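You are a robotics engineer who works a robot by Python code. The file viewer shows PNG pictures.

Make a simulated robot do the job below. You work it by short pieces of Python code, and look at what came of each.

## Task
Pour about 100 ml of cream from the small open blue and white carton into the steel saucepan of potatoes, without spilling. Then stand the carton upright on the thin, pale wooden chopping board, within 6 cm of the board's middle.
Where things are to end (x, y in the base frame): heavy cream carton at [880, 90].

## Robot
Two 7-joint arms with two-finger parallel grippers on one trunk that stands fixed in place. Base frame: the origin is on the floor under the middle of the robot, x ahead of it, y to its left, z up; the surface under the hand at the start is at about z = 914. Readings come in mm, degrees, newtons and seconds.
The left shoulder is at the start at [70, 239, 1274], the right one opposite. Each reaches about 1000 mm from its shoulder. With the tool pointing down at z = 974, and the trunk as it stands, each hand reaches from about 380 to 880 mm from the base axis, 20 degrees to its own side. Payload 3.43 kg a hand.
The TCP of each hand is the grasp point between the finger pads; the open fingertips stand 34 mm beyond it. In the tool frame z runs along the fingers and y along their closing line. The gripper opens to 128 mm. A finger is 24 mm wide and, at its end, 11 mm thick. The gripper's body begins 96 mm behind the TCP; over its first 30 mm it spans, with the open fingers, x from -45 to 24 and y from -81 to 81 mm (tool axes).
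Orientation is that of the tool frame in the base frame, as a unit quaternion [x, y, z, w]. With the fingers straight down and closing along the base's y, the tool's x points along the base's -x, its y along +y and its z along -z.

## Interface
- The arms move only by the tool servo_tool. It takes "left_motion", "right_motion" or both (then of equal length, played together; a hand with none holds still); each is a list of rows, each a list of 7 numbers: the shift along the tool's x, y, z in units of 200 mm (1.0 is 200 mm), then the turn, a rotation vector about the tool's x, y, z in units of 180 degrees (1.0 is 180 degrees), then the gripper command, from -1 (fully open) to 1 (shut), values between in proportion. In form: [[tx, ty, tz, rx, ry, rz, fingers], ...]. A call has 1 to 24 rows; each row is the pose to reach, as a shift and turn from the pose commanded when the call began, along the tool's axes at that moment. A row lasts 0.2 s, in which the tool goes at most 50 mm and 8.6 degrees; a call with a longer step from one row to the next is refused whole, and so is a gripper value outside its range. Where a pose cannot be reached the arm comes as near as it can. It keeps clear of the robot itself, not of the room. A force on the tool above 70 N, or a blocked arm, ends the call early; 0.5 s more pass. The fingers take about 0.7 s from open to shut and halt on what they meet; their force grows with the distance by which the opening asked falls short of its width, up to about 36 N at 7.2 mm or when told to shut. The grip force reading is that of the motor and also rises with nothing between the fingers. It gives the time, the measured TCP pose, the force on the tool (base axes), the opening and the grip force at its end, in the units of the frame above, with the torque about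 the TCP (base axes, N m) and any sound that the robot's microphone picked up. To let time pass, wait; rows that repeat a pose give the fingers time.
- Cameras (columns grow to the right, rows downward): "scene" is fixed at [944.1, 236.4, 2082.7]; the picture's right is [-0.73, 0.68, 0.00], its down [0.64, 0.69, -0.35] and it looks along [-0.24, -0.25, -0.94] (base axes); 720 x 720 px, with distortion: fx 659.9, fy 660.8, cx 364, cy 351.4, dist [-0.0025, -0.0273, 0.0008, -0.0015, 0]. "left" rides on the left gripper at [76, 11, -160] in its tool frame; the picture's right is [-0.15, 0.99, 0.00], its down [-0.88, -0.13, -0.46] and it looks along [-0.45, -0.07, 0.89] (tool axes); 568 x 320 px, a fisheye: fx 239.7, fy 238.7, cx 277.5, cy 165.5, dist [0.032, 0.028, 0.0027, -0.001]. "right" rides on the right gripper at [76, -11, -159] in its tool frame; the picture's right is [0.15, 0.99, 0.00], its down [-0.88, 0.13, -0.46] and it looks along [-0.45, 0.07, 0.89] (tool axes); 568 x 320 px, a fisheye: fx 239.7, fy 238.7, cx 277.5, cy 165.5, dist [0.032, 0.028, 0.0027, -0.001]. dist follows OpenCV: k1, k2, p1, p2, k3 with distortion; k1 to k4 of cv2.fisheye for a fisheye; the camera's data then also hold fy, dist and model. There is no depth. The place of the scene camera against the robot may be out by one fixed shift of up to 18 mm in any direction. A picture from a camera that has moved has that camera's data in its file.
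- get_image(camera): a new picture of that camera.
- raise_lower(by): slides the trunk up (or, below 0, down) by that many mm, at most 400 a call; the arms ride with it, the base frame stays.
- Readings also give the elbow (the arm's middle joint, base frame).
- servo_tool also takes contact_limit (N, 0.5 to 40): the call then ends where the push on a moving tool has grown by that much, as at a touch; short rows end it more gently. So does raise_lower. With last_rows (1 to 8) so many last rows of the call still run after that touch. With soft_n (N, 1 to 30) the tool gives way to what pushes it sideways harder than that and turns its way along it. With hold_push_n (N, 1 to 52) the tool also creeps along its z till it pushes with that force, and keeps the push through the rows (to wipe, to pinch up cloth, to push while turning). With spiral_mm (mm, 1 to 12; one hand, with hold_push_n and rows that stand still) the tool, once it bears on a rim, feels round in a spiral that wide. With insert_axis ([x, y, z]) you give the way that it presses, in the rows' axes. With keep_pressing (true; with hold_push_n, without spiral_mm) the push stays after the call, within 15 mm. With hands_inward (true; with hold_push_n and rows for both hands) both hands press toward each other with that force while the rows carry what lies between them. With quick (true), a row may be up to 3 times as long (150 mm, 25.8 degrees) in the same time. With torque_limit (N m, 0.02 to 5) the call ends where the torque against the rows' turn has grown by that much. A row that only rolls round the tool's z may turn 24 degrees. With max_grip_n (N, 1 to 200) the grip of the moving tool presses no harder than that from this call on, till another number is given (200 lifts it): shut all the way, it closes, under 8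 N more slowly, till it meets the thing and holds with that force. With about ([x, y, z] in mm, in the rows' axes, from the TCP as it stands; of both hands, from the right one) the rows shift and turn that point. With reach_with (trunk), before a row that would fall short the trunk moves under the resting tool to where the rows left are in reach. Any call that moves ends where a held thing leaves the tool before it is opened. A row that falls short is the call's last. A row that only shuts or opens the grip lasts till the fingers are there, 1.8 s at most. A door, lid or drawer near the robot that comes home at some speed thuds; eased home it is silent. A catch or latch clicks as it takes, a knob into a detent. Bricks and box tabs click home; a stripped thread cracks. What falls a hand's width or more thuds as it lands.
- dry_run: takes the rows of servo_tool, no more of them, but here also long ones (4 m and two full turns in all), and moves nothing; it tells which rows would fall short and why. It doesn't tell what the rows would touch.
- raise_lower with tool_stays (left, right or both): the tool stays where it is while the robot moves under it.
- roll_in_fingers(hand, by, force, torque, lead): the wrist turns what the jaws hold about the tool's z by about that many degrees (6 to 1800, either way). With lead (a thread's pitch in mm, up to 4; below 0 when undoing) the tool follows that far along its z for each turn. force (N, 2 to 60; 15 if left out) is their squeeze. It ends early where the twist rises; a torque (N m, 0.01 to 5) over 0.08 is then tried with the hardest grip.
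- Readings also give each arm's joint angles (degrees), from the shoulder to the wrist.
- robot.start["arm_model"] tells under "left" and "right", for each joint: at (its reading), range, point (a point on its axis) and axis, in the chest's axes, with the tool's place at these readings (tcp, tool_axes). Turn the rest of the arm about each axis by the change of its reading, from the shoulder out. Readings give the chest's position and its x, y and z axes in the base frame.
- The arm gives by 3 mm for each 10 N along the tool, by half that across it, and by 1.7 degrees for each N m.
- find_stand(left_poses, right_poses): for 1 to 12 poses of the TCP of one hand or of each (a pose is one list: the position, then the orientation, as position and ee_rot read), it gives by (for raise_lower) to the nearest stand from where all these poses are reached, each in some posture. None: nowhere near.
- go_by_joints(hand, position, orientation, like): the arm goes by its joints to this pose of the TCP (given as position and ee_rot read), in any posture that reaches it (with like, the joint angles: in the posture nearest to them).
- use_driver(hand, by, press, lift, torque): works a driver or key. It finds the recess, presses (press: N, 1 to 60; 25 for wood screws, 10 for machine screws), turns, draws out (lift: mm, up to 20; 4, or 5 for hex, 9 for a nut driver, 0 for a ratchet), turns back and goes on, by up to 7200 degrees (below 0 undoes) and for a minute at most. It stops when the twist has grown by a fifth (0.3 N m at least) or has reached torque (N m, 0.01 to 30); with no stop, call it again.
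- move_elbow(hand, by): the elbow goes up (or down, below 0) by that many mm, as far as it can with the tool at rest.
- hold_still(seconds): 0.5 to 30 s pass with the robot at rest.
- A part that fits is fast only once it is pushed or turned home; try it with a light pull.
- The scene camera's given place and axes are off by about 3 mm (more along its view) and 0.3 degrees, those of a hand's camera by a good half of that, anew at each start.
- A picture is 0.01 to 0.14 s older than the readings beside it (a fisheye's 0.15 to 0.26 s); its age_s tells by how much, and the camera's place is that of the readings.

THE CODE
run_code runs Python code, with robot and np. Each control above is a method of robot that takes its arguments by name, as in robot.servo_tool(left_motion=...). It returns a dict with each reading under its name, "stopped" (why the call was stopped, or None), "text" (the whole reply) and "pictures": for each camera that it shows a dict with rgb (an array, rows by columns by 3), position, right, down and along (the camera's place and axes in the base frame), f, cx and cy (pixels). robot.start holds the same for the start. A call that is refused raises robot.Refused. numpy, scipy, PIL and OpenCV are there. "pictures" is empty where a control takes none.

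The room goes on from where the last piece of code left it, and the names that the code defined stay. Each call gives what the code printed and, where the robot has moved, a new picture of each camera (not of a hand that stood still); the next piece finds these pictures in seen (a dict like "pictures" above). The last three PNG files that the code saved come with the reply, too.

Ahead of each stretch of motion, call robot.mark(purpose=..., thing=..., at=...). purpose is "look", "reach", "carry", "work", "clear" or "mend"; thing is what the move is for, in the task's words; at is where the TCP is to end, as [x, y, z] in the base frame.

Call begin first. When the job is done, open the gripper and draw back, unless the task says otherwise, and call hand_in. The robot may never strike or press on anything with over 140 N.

Request:
begin()

```text
The code runs in /workdir/runs/start0.
time_s: 0.0
left_position: [550.6, 135.0, 1330.0]
left_ee_rot: [-0.001, 1.0, 0.0, 0.0]
left_force: [0.3, 0.4, 0.0]
left_torque: [0.0, -0.03, -0.01]
left_opening: 128.2
left_grasp_force: 0.1
left_joint angles: [114.6, 29.8, -79.1, 95.3, 114.6, -109.8, 72.0]
left_elbow: [419.0, 423.1, 1442.1]
right_position: [453.0, -260.6, 1361.6]
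right_ee_rot: [0.0, 1.0, 0.001, -0.002]
right_force: [0.0, -0.8, 1.1]
right_torque: [-0.04, -0.03, -0.01]
right_opening: 128.0
right_grasp_force: 0.2
right_joint angles: [120.6, 47.7, -75.8, 109.8, -55.3, 115.1, -107.2]
right_elbow: [333.6, -534.3, 1439.0]
trunk travel left (down, up): [-755.0, 185.0]
chest position: [4.6, 0.2, 1273.6]
chest axes: [[1.0, 0.0, -0.0039], [0.0, 1.0, 0.0005], [0.0039, -0.0005, 1.0]]
at 0 s; pictures: scene, right, left
```

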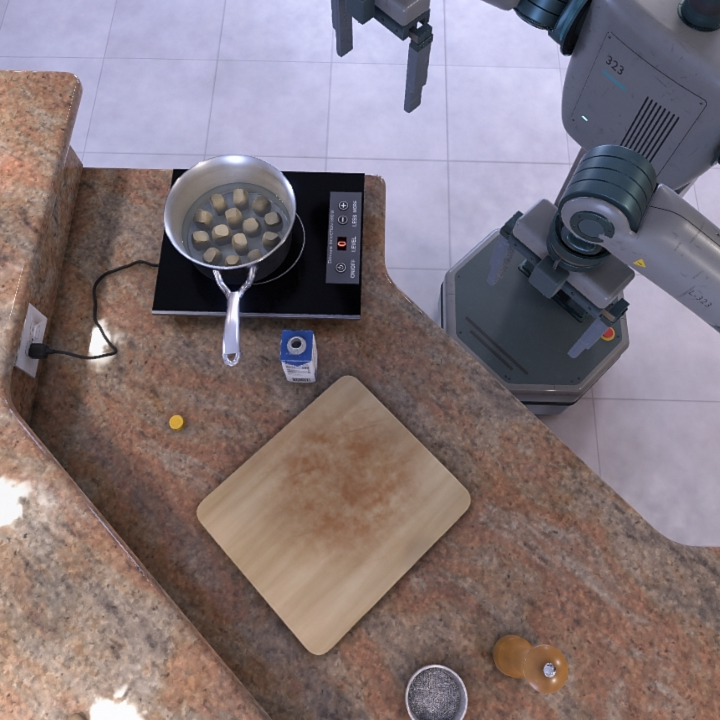

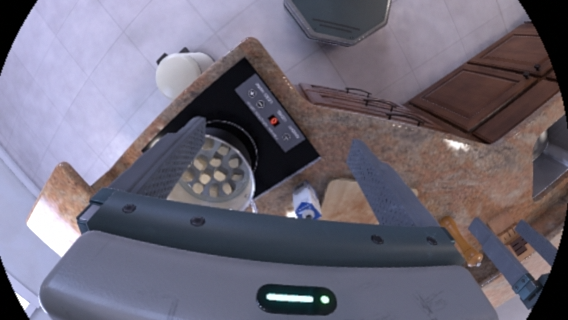

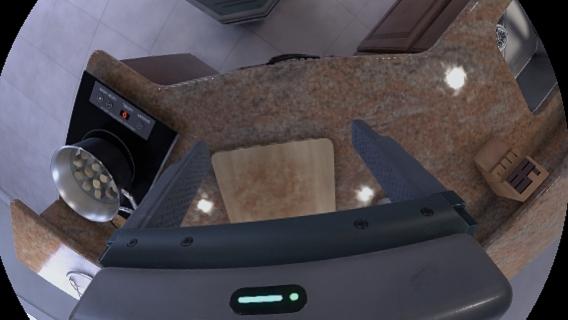

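```python
import numpy as np, cv2
from PIL import Image
from scipy.spatial.transform import Rotation as R
S=robot.start
print(S.keys())
P=S['pictures']
for k,v in P.items():
    print(k,{a:b for a,b in v.items() if a!='rgb'})
print(S['arm_model'])
def crop(pic,x0,y0,x1,y1,s,name):
    im=Image.fromarray(pic['rgb'][y0:y1,x0:x1]).resize(((x1-x0)*s,(y1-y0)*s),Image.BICUBIC); im.save(name)
crop(P['scene'],260,310,340,400,11,'a.png')
crop(P['scene'],140,140,400,400,4,'b.png')
crop(P['right'],260,160,350,240,10,'c.png')
```

```text
dict_keys(['stopped', 'text', 'time_s', 'left_position', 'left_ee_rot', 'left_force', 'left_torque', 'left_opening', 'left_grasp_force', 'left_joint angles', 'left_elbow', 'right_position', 'right_ee_rot', 'right_force', 'right_torque', 'right_opening', 'right_grasp_force', 'right_joint angles', 'right_elbow', 'trunk travel left (down, up)', 'chest position', 'chest axes', 'pictures', 'arm_model'])
scene {'position': array([ 944.1,  236.4, 2082.7]), 'right': array([-0.7313,  0.682 ,  0.    ]), 'down': array([ 0.6394,  0.6856, -0.348 ]), 'along': array([-0.2374, -0.2545, -0.9375]), 'f': 659.9, 'cx': 364.0, 'cy': 351.4, 'fy': 660.8, 'dist': array([-0.0025, -0.0273,  0.0008, -0.0015,  0.    ]), 'model': 'radial', 'age_s': 0.045}
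right {'position': array([ 377.8, -271.6, 1520.7]), 'right': array([-0.1458,  0.9893,  0.0017]), 'down': array([0.8812, 0.129 , 0.4548]), 'along': array([ 0.4498,  0.0678, -0.8906]), 'f': 239.7, 'cx': 277.5, 'cy': 165.5, 'fy': 238.7, 'dist': array([ 0.032 ,  0.028 ,  0.0027, -0.001 ]), 'model': 'fisheye', 'age_s': 0.183}
left {'position': array([ 475.1,  147.4, 1489.2]), 'right': array([ 1.443e-01,  9.895e-01, -4.000e-04]), 'down': array([ 0.881 , -0.1283,  0.4553]), 'along': array([ 0.4505, -0.0661, -0.8903]), 'f': 239.7, 'cx': 277.5, 'cy': 165.5, 'fy': 238.7, 'dist': array([ 0.032 ,  0.028 ,  0.0027, -0.001 ]), 'model': 'fisheye', 'age_s': 0.173}
{'left': {'at': [114.57, 29.76, -79.12, 95.29, 114.59, -109.77, 72.02], 'range': [[-66.0, 170.0], [-23.0, 147.0], [-147.0, 147.0], [2.0, 144.0], [-164.0, 164.0], [-115.0, 115.0], [-172.0, 172.0]], 'point': [[65.0, 164.0, 0.5], [65.0, 240.1, 0.5], [166.3, 303.9, 47.2], [414.5, 425.0, 168.6], [472.3, 342.2, 218.3], [538.5, 137.5, 296.4], [538.9, 137.5, 241.4]], 'axis': [[0.0, -1.0, 0.0005], [-0.4194, 0.0005, 0.9078], [-0.7881, -0.4965, -0.3638], [0.4969, -0.1643, -0.8521], [-0.289, 0.8945, -0.341], [-0.9508, -0.3097, -0.0065], [-0.0071, 0.0007, 1.0]], 'slides': [False, False, False, False, False, False, False], 'tcp': [540.2, 137.3, 60.4], 'tool_axes': [[-1.0, -0.0011, -0.0071], [-0.0011, 1.0, -0.0008], [0.0071, -0.0007, -1.0]]}, 'right': {'at': [120.56, 47.68, -75.8, 109.78, -55.31, 115.12, -107.21], 'range': [[-66.0, 170.0], [-23.0, 147.0], [-147.0, 147.0], [2.0, 144.0], [-164.0, 164.0], [-115.0, 115.0], [-172.0, 172.0]], 'point': [[65.0, -162.6, 0.7], [65.0, -238.7, 0.7], [139.3, -333.8, 45.1], [328.8, -534.1, 167.4], [380.5, -456.5, 230.3], [441.3, -258.6, 327.9], [441.7, -258.6, 272.9]], 'axis': [[0.0, -1.0, 0.0005], [0.5119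, -0.0005, -0.8591], [0.5783, -0.7393, 0.345], [-0.6521, -0.1648, 0.74], [0.2656, 0.8646, 0.4266], [-0.955, 0.2966, -0.0065], [0.0068, 0.0002, -1.0]], 'slides': [False, False, False, False, False, False, False], 'tcp': [443.0, -258.6, 92.0], 'tool_axes': [[-1.0, 0.0007, -0.0068], [0.0007, 1.0, 0.0002], [0.0068, 0.0002, -1.0]]}}
at 0 s; pictures: a.png, b.png, c.png
```

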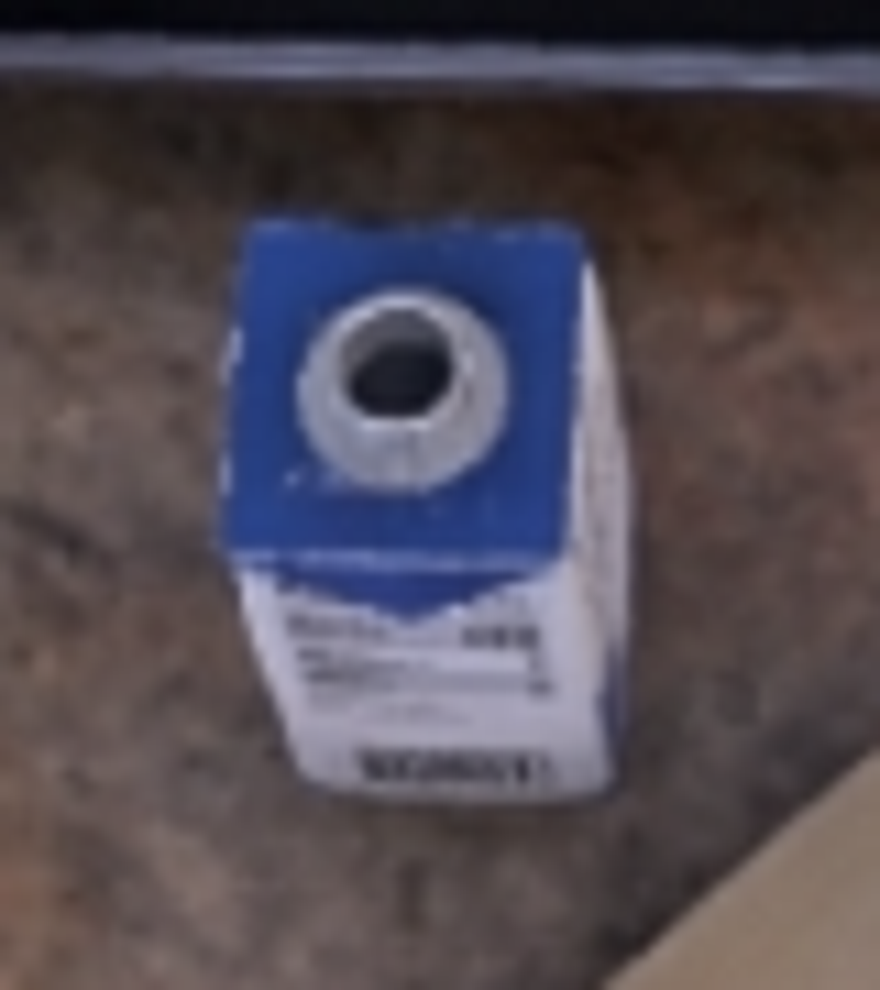

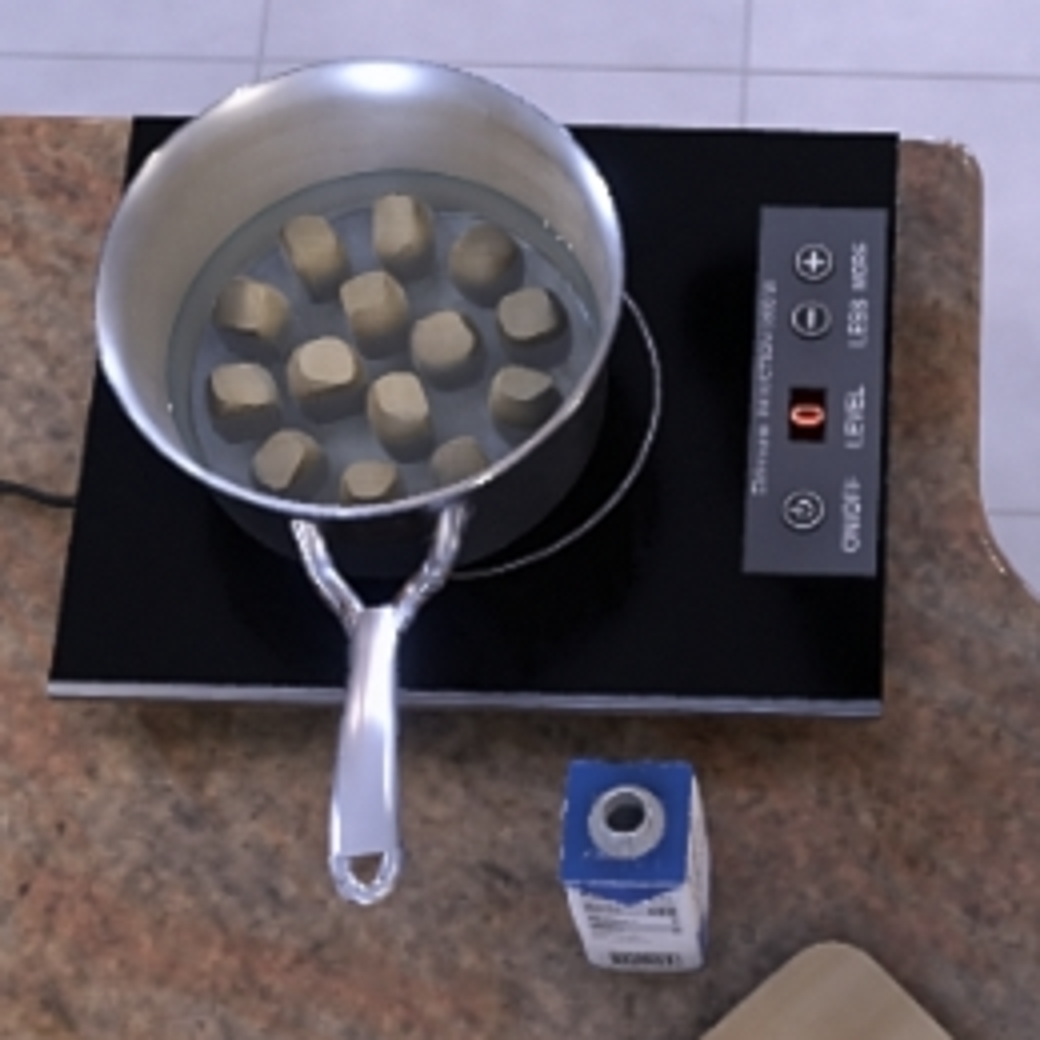

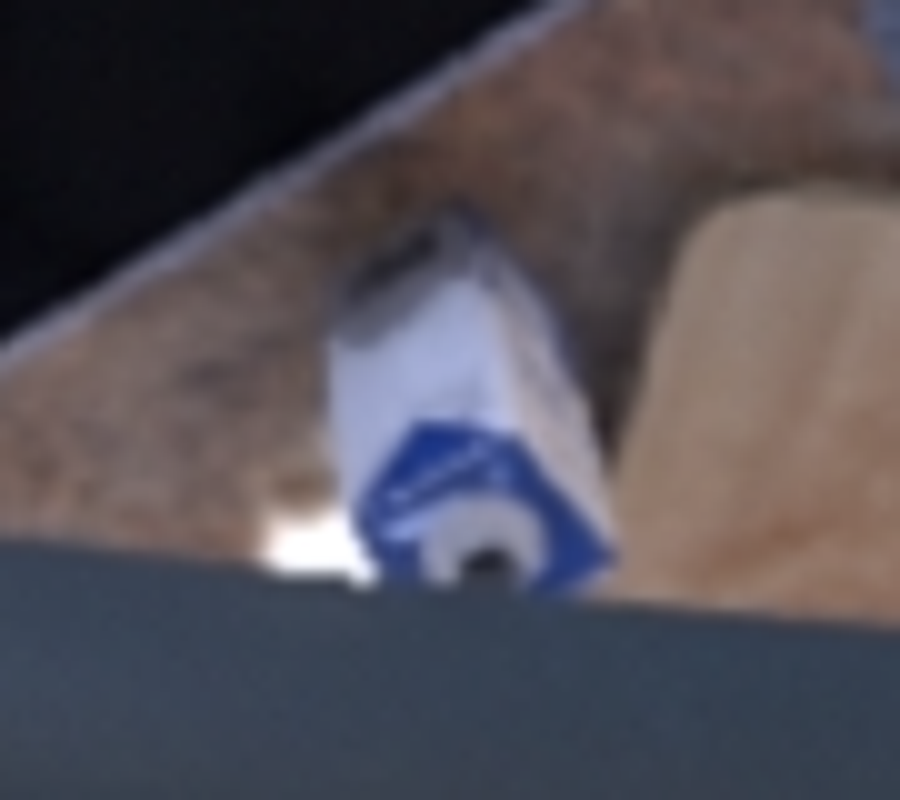

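```python
def ray(pic,u,v):
    K=np.array([[pic['f'],0,pic['cx']],[0,pic['fy'],pic['cy']],[0,0,1.]])
    p=np.array([[[u,v]]],float)
    if pic['model']=='fisheye': q=cv2.fisheye.undistortPoints(p,K,np.array(pic['dist'],float))[0,0]
    else: q=cv2.undistortPoints(p,K,np.array(pic['dist'],float))[0,0]
    d=q[0]*np.array(pic['right'])+q[1]*np.array(pic['down'])+np.array(pic['along'])
    return np.array(pic['position'],float),d/np.linalg.norm(d)
def proj(pic,X):
    X=np.atleast_2d(np.array(X,float))-pic['position']
    c=np.stack([X@pic['right'],X@pic['down'],X@pic['along']],1)
    K=np.array([[pic['f'],0,pic['cx']],[0,pic['fy'],pic['cy']],[0,0,1.]])
    if pic['model']=='fisheye': return cv2.fisheye.projectPoints(c[None],np.zeros(3),np.zeros(3),K,np.array(pic['dist'],float))[0][0]
    return cv2.projectPoints(c,np.zeros(3),np.zeros(3),K,np.array(pic['dist'],float))[0][:,0]
def onz(pic,u,v,z):
    o,d=ray(pic,u,v); return o+d*(z-o[2])/d[2]
def tri(*obs):
    A=np.zeros((3,3));b=np.zeros(3);rs=[ray(*o) for o in obs]
    for o,d in rs:
        M=np.eye(3)-np.outer(d,d);A+=M;b+=M@o
    X=np.linalg.solve(A,b)
    return X.round(1),[round(float(np.linalg.norm(np.cross(X-o,d))),1) for o,d in rs]
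np.set_printoptions(suppress=True,precision=2,linewidth=150)
sc,rc,lc=P['scene'],P['right'],P['left']
def A(x,y): return (260+(x+.5)/11-.5,310+(y+.5)/11-.5)
def B(x,y): return (140+(x+.5)/4-.5,140+(y+.5)/4-.5)
def C(x,y): return (260+(x+.5)/10-.5,160+(y+.5)/10-.5)
print('spout',tri((sc,*A(396,363)),(rc,*C(485,572))))
print('corner br',tri((sc,*A(562,562)),(rc,*C(618,560))))
print('corner tr',tri((sc,*A(585,230)),(rc,*C(515,435))))
print('corner tl',tri((sc,*A(248,220)),(rc,*C(355,525))))
for p in [(300,785),(610,798),(632,720)]: print('base',onz(sc,*A(*p),914))
for p in [(335,275),(465,205),(560,310)]: print('base r',onz(rc,*C(*p),914))
crop(rc,130,40,340,230,5,'a.png')
crop(lc,30,50,230,240,5,'b.png')
crop(lc,190,110,370,240,5,'c.png')
```

```text
spout (array([ 754.4, -136.1, 1043.2]), [0.1, 0.1])
corner br (array([ 755.2,  -98.3, 1031.6]), [0.0, 0.0])
corner tr (array([ 716.7, -135.8, 1034.4]), [0.3, 0.3])
corner tl (array([ 752.8, -171.7, 1033. ]), [2.2, 2.2])
base [ 792.8  -135.93  914.  ]
base [756.06 -98.51 914.  ]
base [ 744.16 -106.34  914.  ]
base r [ 749.39 -168.8   914.  ]
base r [ 719.9  -135.02  914.  ]
base r [752.38 -98.5  914.  ]
at 0 s; pictures: a.png, b.png, c.png
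```

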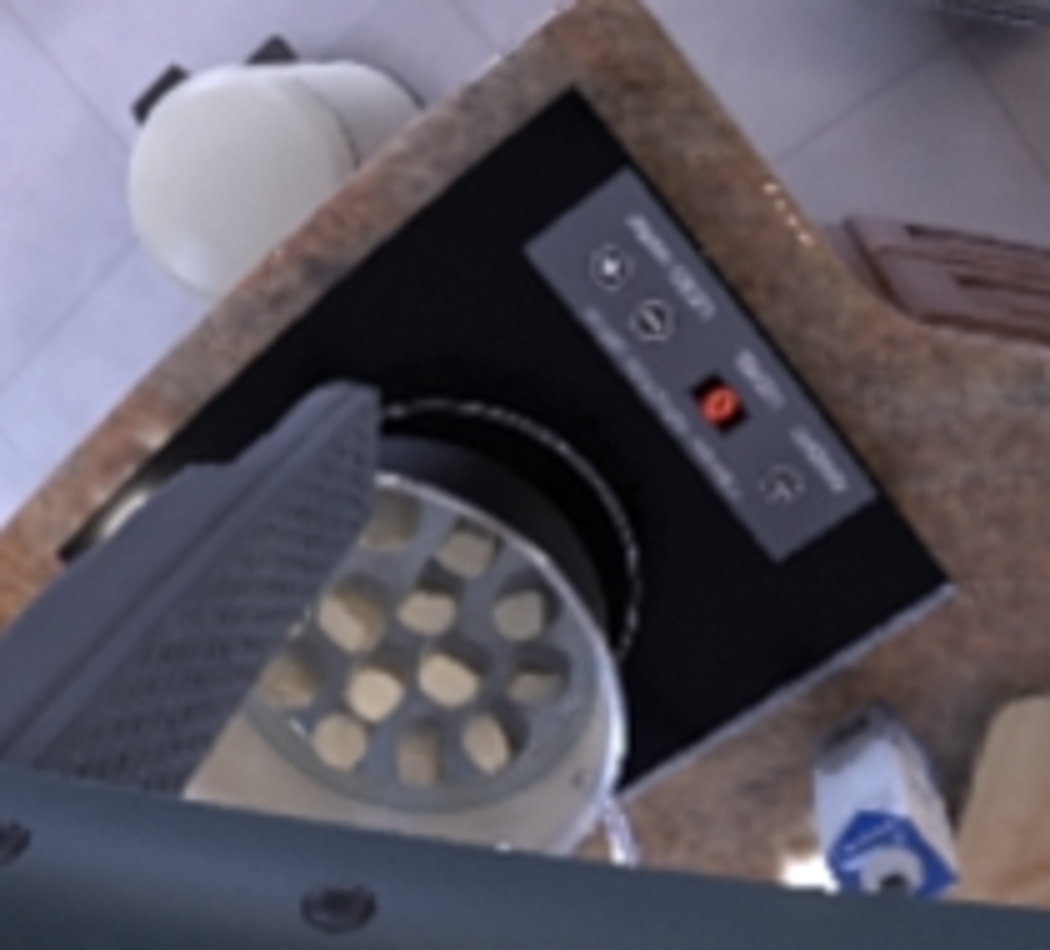

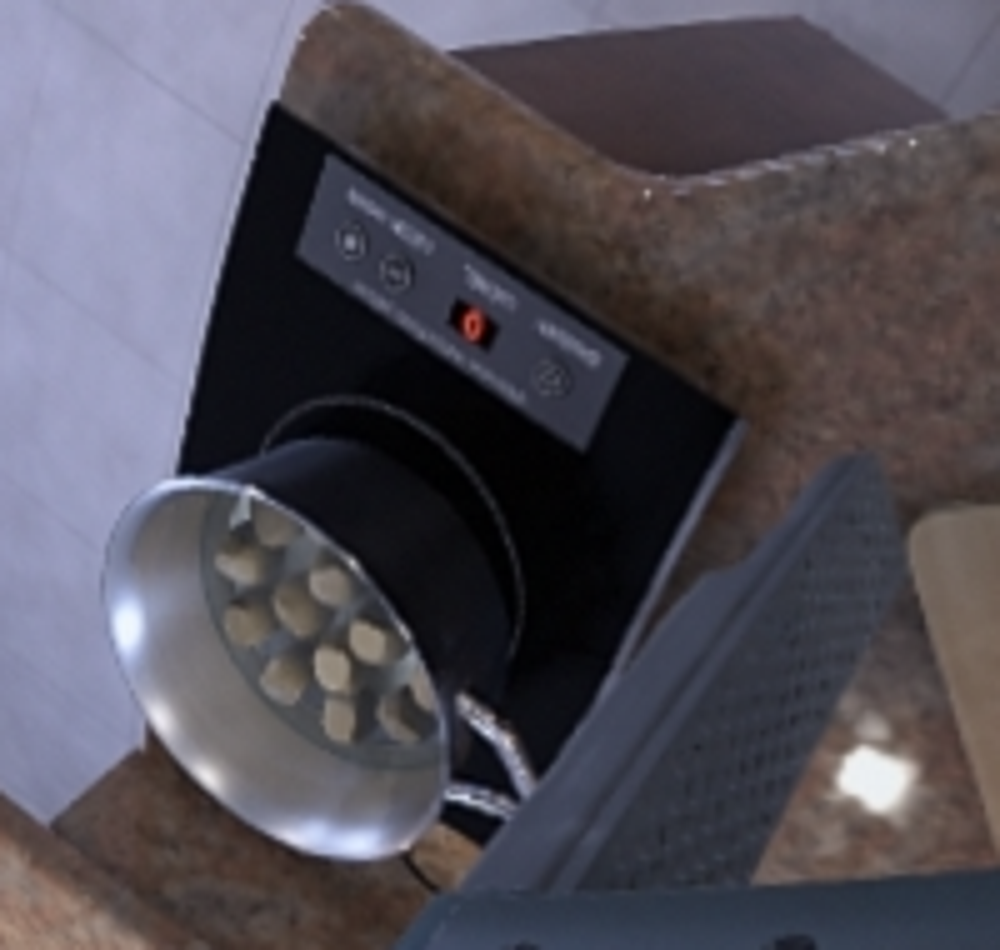

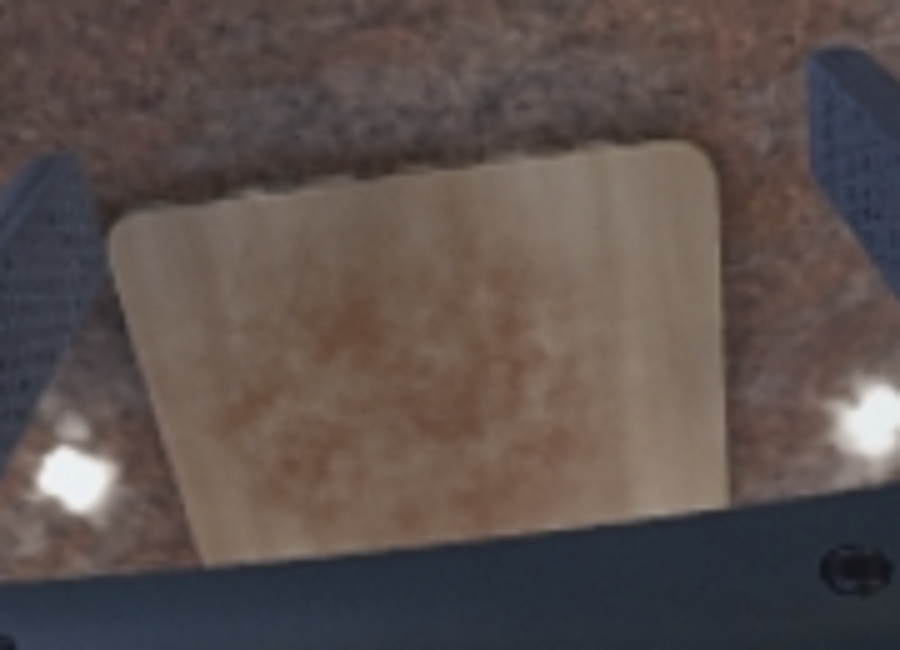

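```python
def RA(x,y): return (130+(x+.5)/5-.5,40+(y+.5)/5-.5)
def LB(x,y): return (30+(x+.5)/5-.5,50+(y+.5)/5-.5)
def LC(x,y): return (190+(x+.5)/5-.5,110+(y+.5)/5-.5)
for n,s,r,l in [('disp',(807,415),(719,405),(473,326)),('plus',(813,262),(610,267),(350,243)),('onoff',(803,510),(781,486),(550,377)),('corner',(882,700),(948,580),(738,415)),('corner2',(899,133),(575,88),(275,100)),('pot',(324,361),(374,692),(333,668))]:
    print(n,tri((sc,*B(*s)),(rc,*RA(*r)),(lc,*LB(*l))),tri((rc,*RA(*r)),(lc,*LB(*l))))
from scipy.optimize import least_squares
rim=[(sc,*B(*p)) for p in [(98,310),(115,225),(170,143),(260,82),(380,59),(480,79),(570,135),(615,210),(625,280),(600,370),(540,445),(460,495),(360,518),(270,508),(180,465),(120,395)]]
rim+=[(lc,*LB(*p)) for p in [(102,580),(125,510),(190,478),(270,495),(350,553),(420,650),(452,750),(430,830),(360,861),(270,835),(190,770),(125,675)]]
rim+=[(rc,*RA(*p)) for p in [(390,475),(480,505),(560,570),(610,660),(626,740),(605,820)]]
def res(p):
    return [np.linalg.norm(onz(c,u,v,p[2])[:2]-p[:2])-p[3] for c,u,v in rim]
f=least_squares(res,[750,-330,1080,100]);print(f.x,np.array(res(f.x)))
print('handle fork',tri((sc,*B(375,620)),(lc,*LB(540,815))))
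for z in (1070,1090,1110): print('handle end',onz(sc,*B(365,903),z))
for p in [(349,372),(475,500),(319,660),(193,512)]: print('board',onz(sc,*p,922))
print(tri((sc,349,376),(lc,*LC(115,222))),tri((sc,471,500),(lc,*LC(706,150))))
print(onz(sc,177,422,925),onz(sc,436,694,950),onz(sc,512,655,930))
```

```text
disp (array([ 541.5, -257.4,  961.8]), [2.4, 1.1, 2.0]) (array([ 542.1, -256.7,  959.7]), [0.7, 0.7])
plus (array([ 481.6, -317.9,  962.4]), [2.8, 1.9, 1.9]) (array([ 481.7, -316.8,  961. ]), [1.1, 1.1])
onoff (array([ 577.5, -220.9,  962.4]), [2.1, 0.4, 1.8]) (array([ 578.2, -220.2,  960.3]), [0.1, 0.1])
corner (array([ 616.9, -125. ,  958.9]), [2.2, 0.7, 2.6]) (array([ 618.9, -124.6,  954.6]), [0.0, 0.0])
corner2 (array([ 398.7, -344. ,  959.2]), [4.5, 1.6, 3.2]) (array([ 399. , -342.8,  955.9]), [0.6, 0.6])
pot (array([ 702.4, -413.6, 1003.7]), [2.7, 1.3, 1.6]) (array([ 702.8, -412.7, 1002.4]), [0.2, 0.2])
[ 677.24 -399.77 1062.53  118.54] [-0.23  0.21  1.7   3.25  2.53  0.61  0.49 -0.96 -1.74 -2.53 -2.58 -1.85 -1.38 -1.75 -1.39 -0.84 -0.71 -1.79 -2.05 -0.2   1.25  1.42  2.37  1.19
  1.45  0.36 -2.99 -2.05  0.28  1.55  1.04 -0.33  1.96  3.7 ]
handle fork (array([ 778.6, -267.7, 1054.5]), [3.7, 3.7])
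handle end [ 862.11 -168.22 1070.  ]
handle end [ 863.73 -160.22 1090.  ]
handle end [ 865.35 -152.23 1110.  ]
board [698.27 -67.9  922.  ]
board [696.44 253.05 922.  ]
board [1061.27  257.02  922.  ]
board [1065.8   -64.03  922.  ]
(array([703.6, -61.4, 921.1]), [0.9, 0.9]) (array([703.5, 248.8, 932.5]), [0.6, 0.6])
[ 989.05 -208.33  925.  ] [958.75 415.2  950.  ] [830.96 461.9  930.  ]
at 0 s; pictures: none, as the robot has not moved
```

```python
from scipy.spatial.transform import Slerp
M=S['arm_model']['left']
def fk(q,chest=np.array(S['chest position']),ax=np.array(S['chest axes']),M=M):
    Rm=np.eye(3);t=np.zeros(3);pts=[]
    for i in range(7):
        p=np.array(M['point'][i]);a=np.array(M['axis'][i]);a=a/np.linalg.norm(a)
        pts.append(Rm@p+t)
        Ri=R.from_rotvec(a*np.radians(q[i]-M['at'][i])).as_matrix()
        t=Rm@(p-Ri@p)+t;Rm=Rm@Ri
    tcp=Rm@np.array(M['tcp'])+t;Rt=Rm@np.array(M['tool_axes']).T
    return chest+ax.T@tcp,R.from_matrix(ax.T@Rt),chest+np.array(pts)@ax
print(fk(M['at'])[0],fk(M['at'])[1].as_quat())
def ori(az,p,roll=0):
    az,p=np.radians([az,p]);a=np.array([np.cos(az),np.sin(az),0]);Z=np.array([0,0,1.])
    z=np.cos(p)*a-np.sin(p)*Z;x=np.sin(p)*a+np.cos(p)*Z
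    return R.from_matrix(np.stack([x,np.cross(z,x),z],1))*R.from_rotvec([0,0,np.radians(roll)])
rng=np.array(M['range'])
def ik(p,r,q0,w=0.02):
    def f(q):
        a,b,_=fk(q);return np.r_[a-p,np.degrees((b*r.inv()).as_rotvec())*4,w*(q-q0)]
    s=least_squares(f,np.clip(q0,rng[:,0]+.1,rng[:,1]-.1),bounds=(rng[:,0],rng[:,1]));return s.x,np.linalg.norm(s.fun[:6])
cmd=[np.array(S['left_position']),R.from_quat(S['left_ee_rot'])]
def rows(poses,g):
    p0,r0=cmd;out=[]
    for i,(p,r) in enumerate(poses):
        gi=g[i] if hasattr(g,'__len__') else g
        out.append([*map(float,r0.inv().apply(np.array(p)-p0)/200),*map(float,(r0.inv()*r).as_rotvec()/np.pi),float(gi)])
    return out
def line(p0,r0,p1,r1,n,ease=True):
    sl=Slerp([0,1],R.concatenate([r0,r1]));t=np.arange(1,n+1)/n
    if ease: t=np.clip(t-0.6*np.sin(2*np.pi*t)/(2*np.pi),0,1)
    return [(np.array(p0)+(np.array(p1)-np.array(p0))*s,sl(s)) for s in t]
G=np.array([754,-135,978.]);Rg=ori(-45,22)
pre=G-Rg.apply([0,0,130])
print(pre,np.degrees((cmd[1].inv()*Rg).magnitude()))
path=line(*cmd,pre,Rg,20,False)
q=np.array(M['at'])
for p,r in path:
    q,e=ik(p,r,q);print(q.round(0),round(e,1),fk(q)[2][3].round(0),fk(q)[2][5].round(0))
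print(robot.dry_run(left_motion=rows(path+[(G,Rg),(np.array([720,-300,1160]),Rg),(np.array([720,-300,1120]),ori(-45,22,100)),(np.array([880,92,990]),ori(-30,22))],-1))['text'])
```

```text
[ 545.04  137.47 1331.96] [-0.  1. -0.  0.]
[ 668.77  -49.77 1026.7 ] 142.91297991570895
[ 112.   30.  -79.   94.  115. -106.   77.] 0.0 [ 426.  426. 1427.] [ 562.  142. 1550.]
[ 110.   31.  -79.   94.  115. -102.   82.] 0.0 [ 428.  431. 1414.] [ 572.  150. 1533.]
[108.  32. -79.  95. 116. -98.  87.] 0.0 [ 430.  437. 1400.] [ 581.  157. 1515.]
[106.  33. -79.  95. 115. -93.  92.] 0.0 [ 431.  444. 1385.] [ 587.  165. 1495.]
[104.  34. -79.  96. 115. -89.  97.] 0.0 [ 431.  451. 1371.] [ 592.  172. 1475.]
[102.  35. -80.  97. 114. -84. 102.] 0.0 [ 431.  458. 1356.] [ 594.  179. 1453.]
[100.  36. -80.  99. 113. -79. 107.] 0.0 [ 430.  465. 1341.] [ 595.  184. 1431.]
[ 97.  37. -80. 100. 112. -73. 112.] 0.0 [ 428.  471. 1326.] [ 595.  189. 1407.]
[ 95.  38. -80. 102. 110. -67. 118.] 0.0 [ 426.  477. 1311.] [ 593.  192. 1383.]
[ 93.  39. -81. 104. 107. -62. 124.] 0.0 [ 424.  482. 1296.] [ 589.  194. 1358.]
[ 90.  39. -81. 106. 103. -56. 131.] 0.0 [ 422.  486. 1282.] [ 584.  194. 1333.]
[ 88.  40. -82. 107.  98. -50. 139.] 0.0 [ 420.  488. 1268.] [ 578.  192. 1308.]
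[ 86.  40. -83. 109.  92. -45. 148.] 0.0 [ 419.  489. 1253.] [ 571.  188. 1283.]
[ 83.  39. -83. 110.  84. -40. 159.] 0.0 [ 419.  488. 1235.] [ 564.  183. 1257.]
[ 79.  39. -82. 111.  73. -38. 171.] 0.0 [ 418.  483. 1210.] [ 555.  175. 1232.]
[ 59.  32. -57. 112.  62. -53. 172.] 0.0 [ 400.  447. 1093.] [ 547.  165. 1207.]
[ 46.  24. -44. 113.  53. -61. 172.] 0.0 [ 375.  397. 1015.] [ 538.  153. 1183.]
[ 38.  17. -35. 113.  44. -65. 172.] 0.0 [348. 346. 964.] [ 530.  139. 1160.]
[ 32.  10. -30. 112.  36. -67. 172.] 0.0 [319. 296. 929.] [ 522.  123. 1137.]
[ 27.   3. -25. 111.  29. -66. 172.] 0.0 [290. 248. 905.] [ 514.  105. 1115.]
left hand would fall short: row 22, 23 (row 22: the arm would meet the robot's body; short by 135.0 mm and 0.0 degrees; another posture of the arm reaches the last pose; with reach_with the robot looks for a place from which the rows are in reach)
at 0 s; pictures: scene
```

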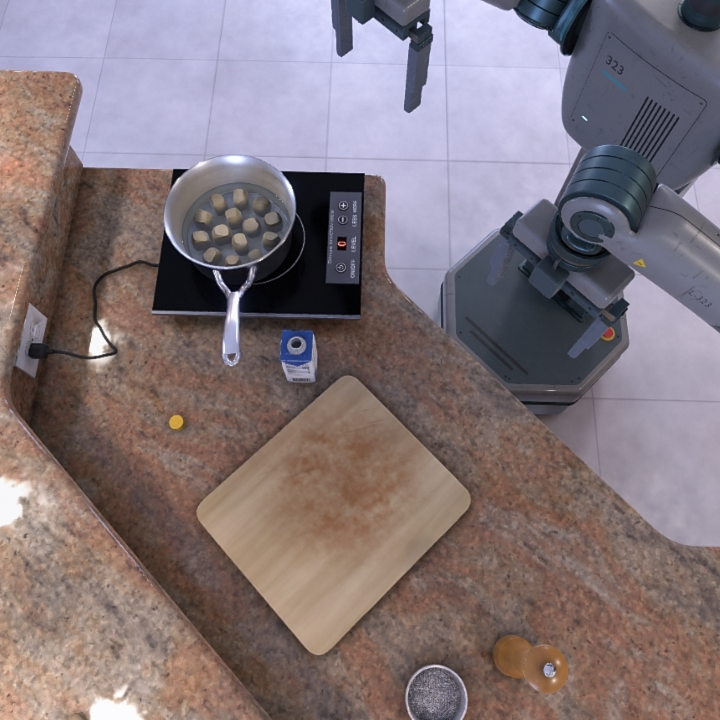

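```python
def ik_el(p,r,ez,q0):
    def f(q):
        a,b,pts=fk(q);return np.r_[a-p,np.degrees((b*r.inv()).as_rotvec())*4,0.2*(pts[3][2]-ez)]
    s=least_squares(f,q0);q=(s.x+180)%360-180;return q,np.linalg.norm(s.fun[:6])
def both(q):
    q2=q.copy();q2[4]+=180;q2[5]*=-1;q2[6]+=180;return ((q2+180)%360-180)[4:].round(0)
for nm,p,r in [('pre',pre,Rg),('G',G,Rg),('over',[730,-300,1160],Rg),('pour',[720,-320,1125],ori(-45,22,95)),('place',[880,92,990],ori(-45,22))]:
    for ez in (1050,1120,1200,1280,1350):
        q,e=ik_el(np.array(p),r,ez,np.array([80,20,-70,90,60,-40,170.]))
        print(nm,ez,q.round(0),both(q),round(e,1),fk(q)[2][3].round(0),fk(q)[2][5].round(0))
print(robot.get_image(camera='scene').keys())
```

```text
pre 1050 [  53.   28.  -68.  111.   23.  -45. -139.] [-157.   45.   41.] 0.0 [ 393.  414. 1050.] [ 514.  105. 1115.]
pre 1120 [  66.   31.  -84.  111.   15.  -41. -120.] [-165.   41.   60.] 0.0 [ 423.  430. 1120.] [ 514.  105. 1115.]
pre 1200 [  80.   30. -103.  111.    4.  -38.  -97.] [-176.   38.   83.] 0.0 [ 450.  426. 1200.] [ 514.  105. 1115.]
pre 1280 [  93.   25. -121.  111.   -8.  -39.  -71.] [172.  39. 109.] 0.0 [ 470.  397. 1280.] [ 514.  105. 1115.]
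pre 1350 [ 104.   17. -137.  111.  -19.  -43.  -48.] [161.  43. 132.] 0.0 [ 479.  346. 1350.] [ 514.  105. 1115.]
G 1050 [  57.   14.  -71.   85.   23.  -34. -143.] [-157.   34.   37.] 0.0 [ 429.  312. 1050.] [ 599.   20. 1066.]
G 1120 [  69.   16.  -90.   85.   13.  -29. -117.] [-167.   29.   63.] 0.0 [ 462.  324. 1120.] [ 599.   20. 1066.]
G 1200 [  81.   13. -110.   85.   -3.  -28.  -83.] [177.  28.  97.] 0.0 [ 487.  309. 1200.] [ 599.   20. 1066.]
G 1280 [  94.    6. -131.   85.  -18.  -31.  -47.] [162.  31. 133.] 0.0 [ 499.  262. 1280.] [ 599.   20. 1066.]
G 1350 [ 104.   -8. -156.   85.  -28.  -40.  -11.] [152.  40. 169.] 0.0 [ 486.  165. 1350.] [ 599.   20. 1066.]
over 1050 [  50.  -24.  -31.   78.   12.  -63. -178.] [-168.   63.    2.] 0.0 [ 383.   49. 1050.] [ 575. -145. 1248.]
over 1120 [  66.   -9.  -59.   78.   24.  -55. -148.] [-156.   55.   32.] 0.0 [ 459.  145. 1120.] [ 575. -145. 1248.]
over 1200 [  79.   -4.  -79.   78.   29.  -47. -129.] [-151.   47.   51.] 0.0 [ 488.  178. 1200.] [ 575. -145. 1248.]
over 1280 [  91.   -4.  -96.   78.   31.  -39. -109.] [-149.   39.   71.] 0.0 [ 495.  182. 1280.] [ 575. -145. 1248.]
over 1350 [ 102.   -6. -111.   78.   28.  -32.  -89.] [-152.   32.   91.] 0.0 [ 486.  165. 1350.] [ 575. -145. 1248.]
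pour 1050 [ 52. -19. -44.  77.  14. -57.  99.] [-166.   57.  -81.] 0.0 [ 399.   80. 1050.] [ 565. -165. 1213.]
pour 1120 [ 67.  -9. -66.  77.  22. -51. 124.] [-158.   51.  -56.] 0.0 [ 458.  142. 1120.] [ 565. -165. 1213.]
pour 1200 [ 80.  -6. -85.  77.  25. -44. 144.] [-155.   44.  -36.] 0.0 [ 486.  163. 1200.] [ 565. -165. 1213.]
pour 1280 [  92.   -7. -102.   77.   26.  -37.  166.] [-154.   37.  -14.] 0.0 [ 491.  158. 1280.] [ 565. -165. 1213.]
pour 1350 [ 103.  -11. -118.   77.   21.  -31. -171.] [-159.   31.    9.] 0.0 [ 478.  132. 1350.] [ 565. -165. 1213.]
place 1050 [ 54.  21. -44.  64.  77. -36. 146.] [-103.   36.  -34.] 0.0 [ 412.  371. 1050.] [ 725.  247. 1078.]
place 1120 [ 66.  28. -73.  64.  99. -20. 148.] [-81.  20. -32.] 0.0 [ 433.  411. 1120.] [ 725.  247. 1078.]
place 1200 [  80.   28. -105.   64.   -7.    7.  -85.] [173.  -7.  95.] 0.0 [ 456.  412. 1200.] [ 725.  247. 1078.]
place 1280 [  94.   20. -139.   64.   83.   21. -150.] [-97. -21.  30.] 0.0 [ 481.  365. 1280.] [ 725.  247. 1078.]
place 1350 [ 102.    1.  180.   65.  114.   46. -144.] [-66. -46.  36.] 1.3 [ 496.  244. 1329.] [ 724.  246. 1080.]
dict_keys(['stopped', 'text', 'taken', 'pictures'])
at 0 s; pictures: none, as the robot has not moved
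```

```python
print([onz(sc,*p,914) for p in [(388,277),(530,410),(672,540),(719,546)]])
PC=np.array([677.,-400.]);ZR=1062.
def pourpose(az,p,roll,Rg,spout_xy,z,hs=62):
    r=ori(az,p,roll);u=(r*Rg.inv()).apply([0,0,1.])
    return np.r_[spout_xy-u[:2]*hs,z],r,np.degrees(np.arccos(u[2])),u
for p in (25,32):
  Rg=ori(-45,p);G=np.array([754,-135,980.]);pre=G-Rg.apply([0,0,120])
  for az in (-60,-70,-80):
    T,r,t,u=pourpose(az,p,105,Rg,PC+[5,15],1125)
    ps=line(*cmd,pre,Rg,12,False)+[(G,Rg),(G+[0,0,60],ori(-48,p)),(G+[0,-20,160],ori(-55,p)),(T+[0,0,30],ori(az,p)),(T+[0,0,20],ori(az,p,50)),(T,r),(T,ori(az,p,130)),(T+[0,0,30],ori(az,p)),(np.array([820,-80,1150]),ori(-50,p)),(np.array([880,92,1030]),ori(-40,p)),(np.array([880,92,988]),ori(-40,p)),(np.array([880,92,988])-ori(-40,p).apply([0,0,120]),ori(-40,p))]
    print(p,az,T,t,u,robot.dry_run(left_motion=rows(ps,-1))['text'])
    if az==-70:
        q=np.array(M['at'])
        for i,(pp,rr) in enumerate(ps):
            q,e=ik(pp,rr,q)
            if i>9: print('   ',q.round(0),round(e,1),fk(q)[2][3].round(0),fk(q)[2][5].round(0))
```

```text
[array([ 506.91, -162.88,  914.  ]), array([503.72, 209.98, 914.  ]), array([496.31, 531.41, 914.  ]), array([444.97, 593.52, 914.  ])]
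25 -60 [ 743.95 -383.75 1125.  ] 91.94763888266276 [-1.   -0.02 -0.03] every row is in reach
25 -70 [ 743.23 -394.53 1125.  ] 91.94763888266274 [-0.99  0.15 -0.03] every row is in reach
    [ 38.  12. -33. 111.  41. -70. 172.] 0.0 [351. 312. 958.] [ 537.  122. 1166.]
    [ 29.   1. -25. 110.  28. -71. 172.] 0.0 [305. 232. 915.] [ 526.   93. 1131.]
    [ 35.  -7. -28.  85.  26. -55. 167.] 0.0 [337. 176. 944.] [ 603.   16. 1080.]
    [ 40.  -6. -27.  88.  30. -62. 167.] 0.0 [365. 179. 968.] [ 611.   24. 1140.]
    [ 50.  -8. -25.  87.  38. -71. 166.] 0.0 [ 414.  169. 1027.] [ 631.   20. 1240.]
    [ 74. -23. -49.  41.  68. -44. 154.] 0.0 [ 445.   50. 1188.] [ 670. -194. 1255.]
    [ 75. -22. -54.  40.  72. -42. 104.] 0.0 [ 448.   55. 1189.] [ 670. -194. 1245.]
    [ 74. -21. -59.  40.  76. -39.  48.] 0.0 [ 449.   59. 1184.] [ 670. -194. 1225.]
    [ 75. -21. -60.  40.  78. -38.  23.] 0.0 [ 450.   60. 1187.] [ 670. -194. 1225.]
    [ 74. -23. -49.  40.  68. -44. 154.] 0.0 [ 445.   50. 1188.] [ 670. -194. 1255.]
    [ 59.   5. -35.  79.  49. -60. 172.] 0.0 [ 451.  260. 1077.] [ 682.   84. 1250.]
    [ 51.  15. -30.  71.  55. -49. 159.] 0.0 [ 411.  339. 1033.] [ 716.  229. 1130.]
    [ 49.  15. -30.  68.  57. -45. 155.] 0.0 [ 402.  334. 1018.] [ 716.  229. 1088.]
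    [ 41.  27. -25.  92.  56. -55. 166.] 0.0 [ 348.  419. 1000.] [ 633.  299. 1139.]
25 -80 [ 740.64 -405.01 1125.  ] 91.94763888266276 [-0.95  0.32 -0.03] left hand would fall short: row 16, 17, 18, 19, 20 (row 16: joint 2 at its end (1 is at the shoulder); short by 8.0 mm and 1.0 degrees; another posture of the arm reaches the last pose; with reach_with the robot looks for a place from which the rows are in reach)
32 -60 [ 743.52 -389.98 1125.  ] 84.5673566616967 [-0.99  0.08  0.09] left hand would fall short: row 16 (row 16: the arm would meet the robot's body; short by 6.0 mm and 0.0 degrees; another posture of the arm reaches the last pose; with reach_with the robot looks for a place from which the rows are in reach)
32 -70 [ 741.72 -400.59 1125.  ] 84.56735666169672 [-0.96  0.25  0.09] left hand would fall short: row 20 (row 20: joint 2 at its end (1 is at the shoulder); short by 26.0 mm and 118.0 degrees; another posture of the arm reaches the last pose; with reach_with the robot looks for a place from which the rows are in reach)
    [ 41.   8. -30. 109.  40. -82. 172.] 0.0 [373. 280. 973.] [ 550.  105. 1202.]
    [ 34.  -3. -23. 108.  26. -82. 172.] 0.0 [331. 203. 935.] [ 540.   78. 1169.]
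    [ 37.  -9. -26.  84.  23. -65. 167.] 0.0 [349. 158. 958.] [ 612.    6. 1105.]
    [ 42.  -9. -25.  87.  27. -71. 167.] 0.0 [375. 160. 983.] [ 620.   14. 1165.]
    [ 53. -11. -23.  84.  34. -80. 166.] 0.0 [ 422.  147. 1046.] [ 639.    9. 1265.]
    [ 88. -23. -81.  32. 102. -38. 155.] 0.7 [ 451.   43. 1265.] [ 673. -212. 1280.]
    [ 89. -23. -86.  32. 108. -36. 103.] 0.3 [ 451.   43. 1266.] [ 673. -212. 1270.]
    [ 87. -23. -89.  31. 110. -34.  47.] 0.5 [ 451.   43. 1257.] [ 673. -212. 1250.]
    [ 88. -23. -89.  31. 111. -34.  22.] 0.5 [ 451.   43. 1258.] [ 673. -212. 1250.]
    [ 91. -23. -93.  32. 117. -35. 152.] 0.3 [ 451.   43. 1282.] [ 673. -212. 1280.]
    [ 113.   10. -132.   76.  132.   -4.  172.] 0.0 [ 472.  288. 1417.] [ 691.   73. 1275.]
    [  97.   23. -127.   69.  127.   -4.  163.] 0.0 [ 473.  385. 1306.] [ 727.  221. 1155.]
    [  92.   23. -124.   67.  125.   -3.  160.] 0.0 [ 475.  383. 1269.] [ 727.  221. 1113.]
    [ 110.   32. -142.   90.  133.    7.  160.] 0.0 [ 431.  448. 1378.] [ 649.  286. 1177.]
32 -80 [ 738.11 -410.72 1125.  ] 84.5673566616967 [-0.9   0.41  0.09] left hand would fall short: row 16, 17, 18, 19, 20 (row 16: joint 2 at its end (1 is at the shoulder); short by 20.0 mm and 2.0 degrees; another posture of the arm reaches the last pose; with reach_with the robot looks for a place from which the rows are in reach)
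at 0 s; pictures: scene
```

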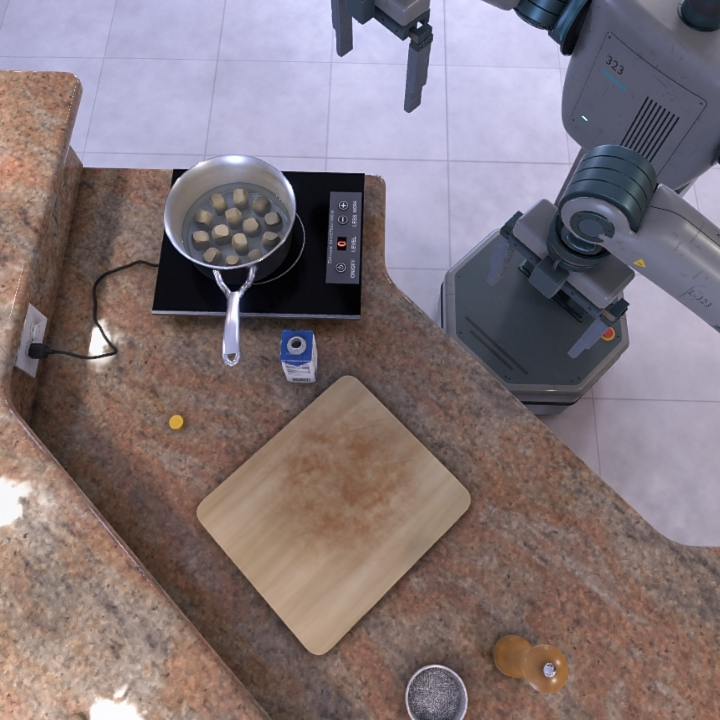

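```python
PIT=22
Rg=ori(-45,PIT);G=np.array([754,-135,980.]);pre=G-Rg.apply([0,0,105])
def steps(ps):
    a=[tuple(cmd)]+list(ps)
    return max(np.linalg.norm(np.array(a[i+1][0])-a[i][0]) for i in range(len(ps))),max(np.degrees((a[i][1].inv()*a[i+1][1]).magnitude()) for i in range(len(ps)))
def go(ps,g,quiet=False,**kw):
    global cmd,last
    last=robot.servo_tool(left_motion=rows(ps,g),**kw)
    pm,rm=np.array(last['left_position']),R.from_quat(last['left_ee_rot'])
    e=pm-ps[-1][0];ea=np.degrees((rm*ps[-1][1].inv()).as_rotvec())
    if last['stopped']: cmd=[pm,rm]
    else: cmd=[np.array(ps[-1][0],float),ps[-1][1]]
    if not quiet: print(last['text']);print('err',e,ea)
    return last
ps=line(*cmd,pre,Rg,24,False)
t=np.arange(1,25)/24;s=np.clip(t-0.42*np.sin(2*np.pi*t)/(2*np.pi),0,1)
sl=Slerp([0,1],R.concatenate([cmd[1],Rg]))
ps=[(cmd[0]+(pre-cmd[0])*k,sl(k)) for k in s]
print(steps(ps))
d=robot.dry_run(left_motion=rows(ps,-0.5))['text'];print(d)
if 'every row' in d:
    robot.mark(purpose='reach',thing='heavy cream carton',at=G.tolist())
    go(ps,list(-1+0.5*s))
```

```text
(np.float64(23.221898735505697), np.float64(8.42721334474849))
every row is in reach
time_s: 6.5
left_position: [682.4, -63.9, 1021.1]
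left_ee_rot: [0.766, -0.321, 0.515, 0.215]
left_force: [-0.3, 0.0, 0.6]
left_torque: [0.0, 0.0, 0.0]
left_opening: 97.5
left_grasp_force: 0.0
left_joint angles: [28.4, 2.5, -26.9, 108.5, 28.7, -64.1, 172.3]
left_elbow: [298.2, 242.2, 911.1]
right_position: [453.0, -260.2, 1363.2]
right_ee_rot: [0.0, 1.0, 0.001, -0.002]
right_force: [-0.3, 0.6, 0.2]
right_torque: [0.01, 0.01, 0.02]
right_opening: 128.0
right_grasp_force: 0.1
right_joint angles: [120.5, 47.7, -75.8, 109.7, -55.3, 115.2, -107.3]
right_elbow: [334.0, -535.2, 1443.6]
left joints allow a turn about the tool's z of: [360.0, -10.0]
trunk travel left (down, up): [-755.0, 185.0]
chest position: [4.8, -2.4, 1274.4]
chest axes: [[1.0, 0.0, -0.0035], [0.0, 1.0, 0.0012], [0.0035, -0.0012, 1.0]]
err [-2.76  2.26  1.77] [ 0.19  0.09 -0.43]
at 7 s; pictures: scene, left
```

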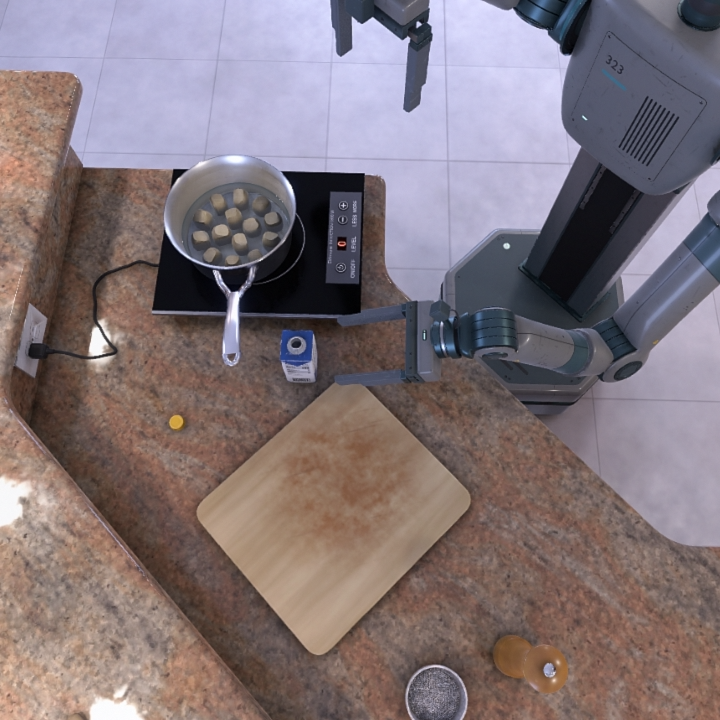

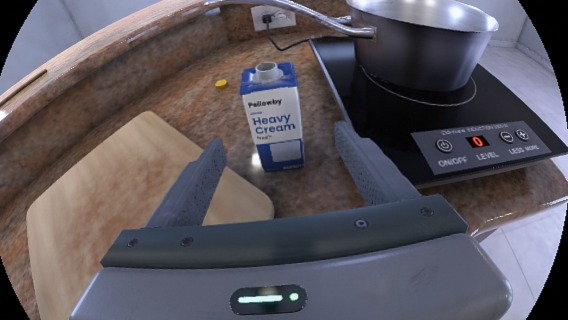

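```python
l1=seen['left'];s1=seen['scene']
def overlay(pic,box,s,lines,name):
    x0,y0,x1,y1=box
    im=cv2.resize(pic['rgb'][y0:y1,x0:x1],None,fx=s,fy=s,interpolation=cv2.INTER_CUBIC).copy()
    for L in lines:
        q=(proj(pic,L)-[x0,y0]+.5)*s-.5
        cv2.polylines(im,[q.round().astype(np.int32)],False,(0,255,0),1)
    Image.fromarray(im).save(name)
def circ(c,r,n=60):
    a=np.linspace(0,2*np.pi,n);return np.array(c)+r*np.stack([np.cos(a),np.sin(a),0*a],1)
def boxl(c,w,z0,z1,yaw=45):
    k=R.from_euler('z',yaw,degrees=True).apply([[1,1,0],[1,-1,0],[-1,-1,0],[-1,1,0],[1,1,0]])*w/2+[c[0],c[1],0]
    return [k+[0,0,z0],k+[0,0,z1]]+[np.array([a+[0,0,z0],a+[0,0,z1]]) for a in k[:4]]
overlay(l1,(220,45,330,180),8,boxl((754,-135),52,914,1033)+[circ([754,-135,1043],9)],'a.png')
overlay(l1,(180,0,520,120),4,[circ([*PC,ZR],118),circ([*PC,960],100)],'b.png')
crop(l1,220,45,330,180,8,'c.png')
```

```text
at 7 s; pictures: a.png, b.png, c.png
```

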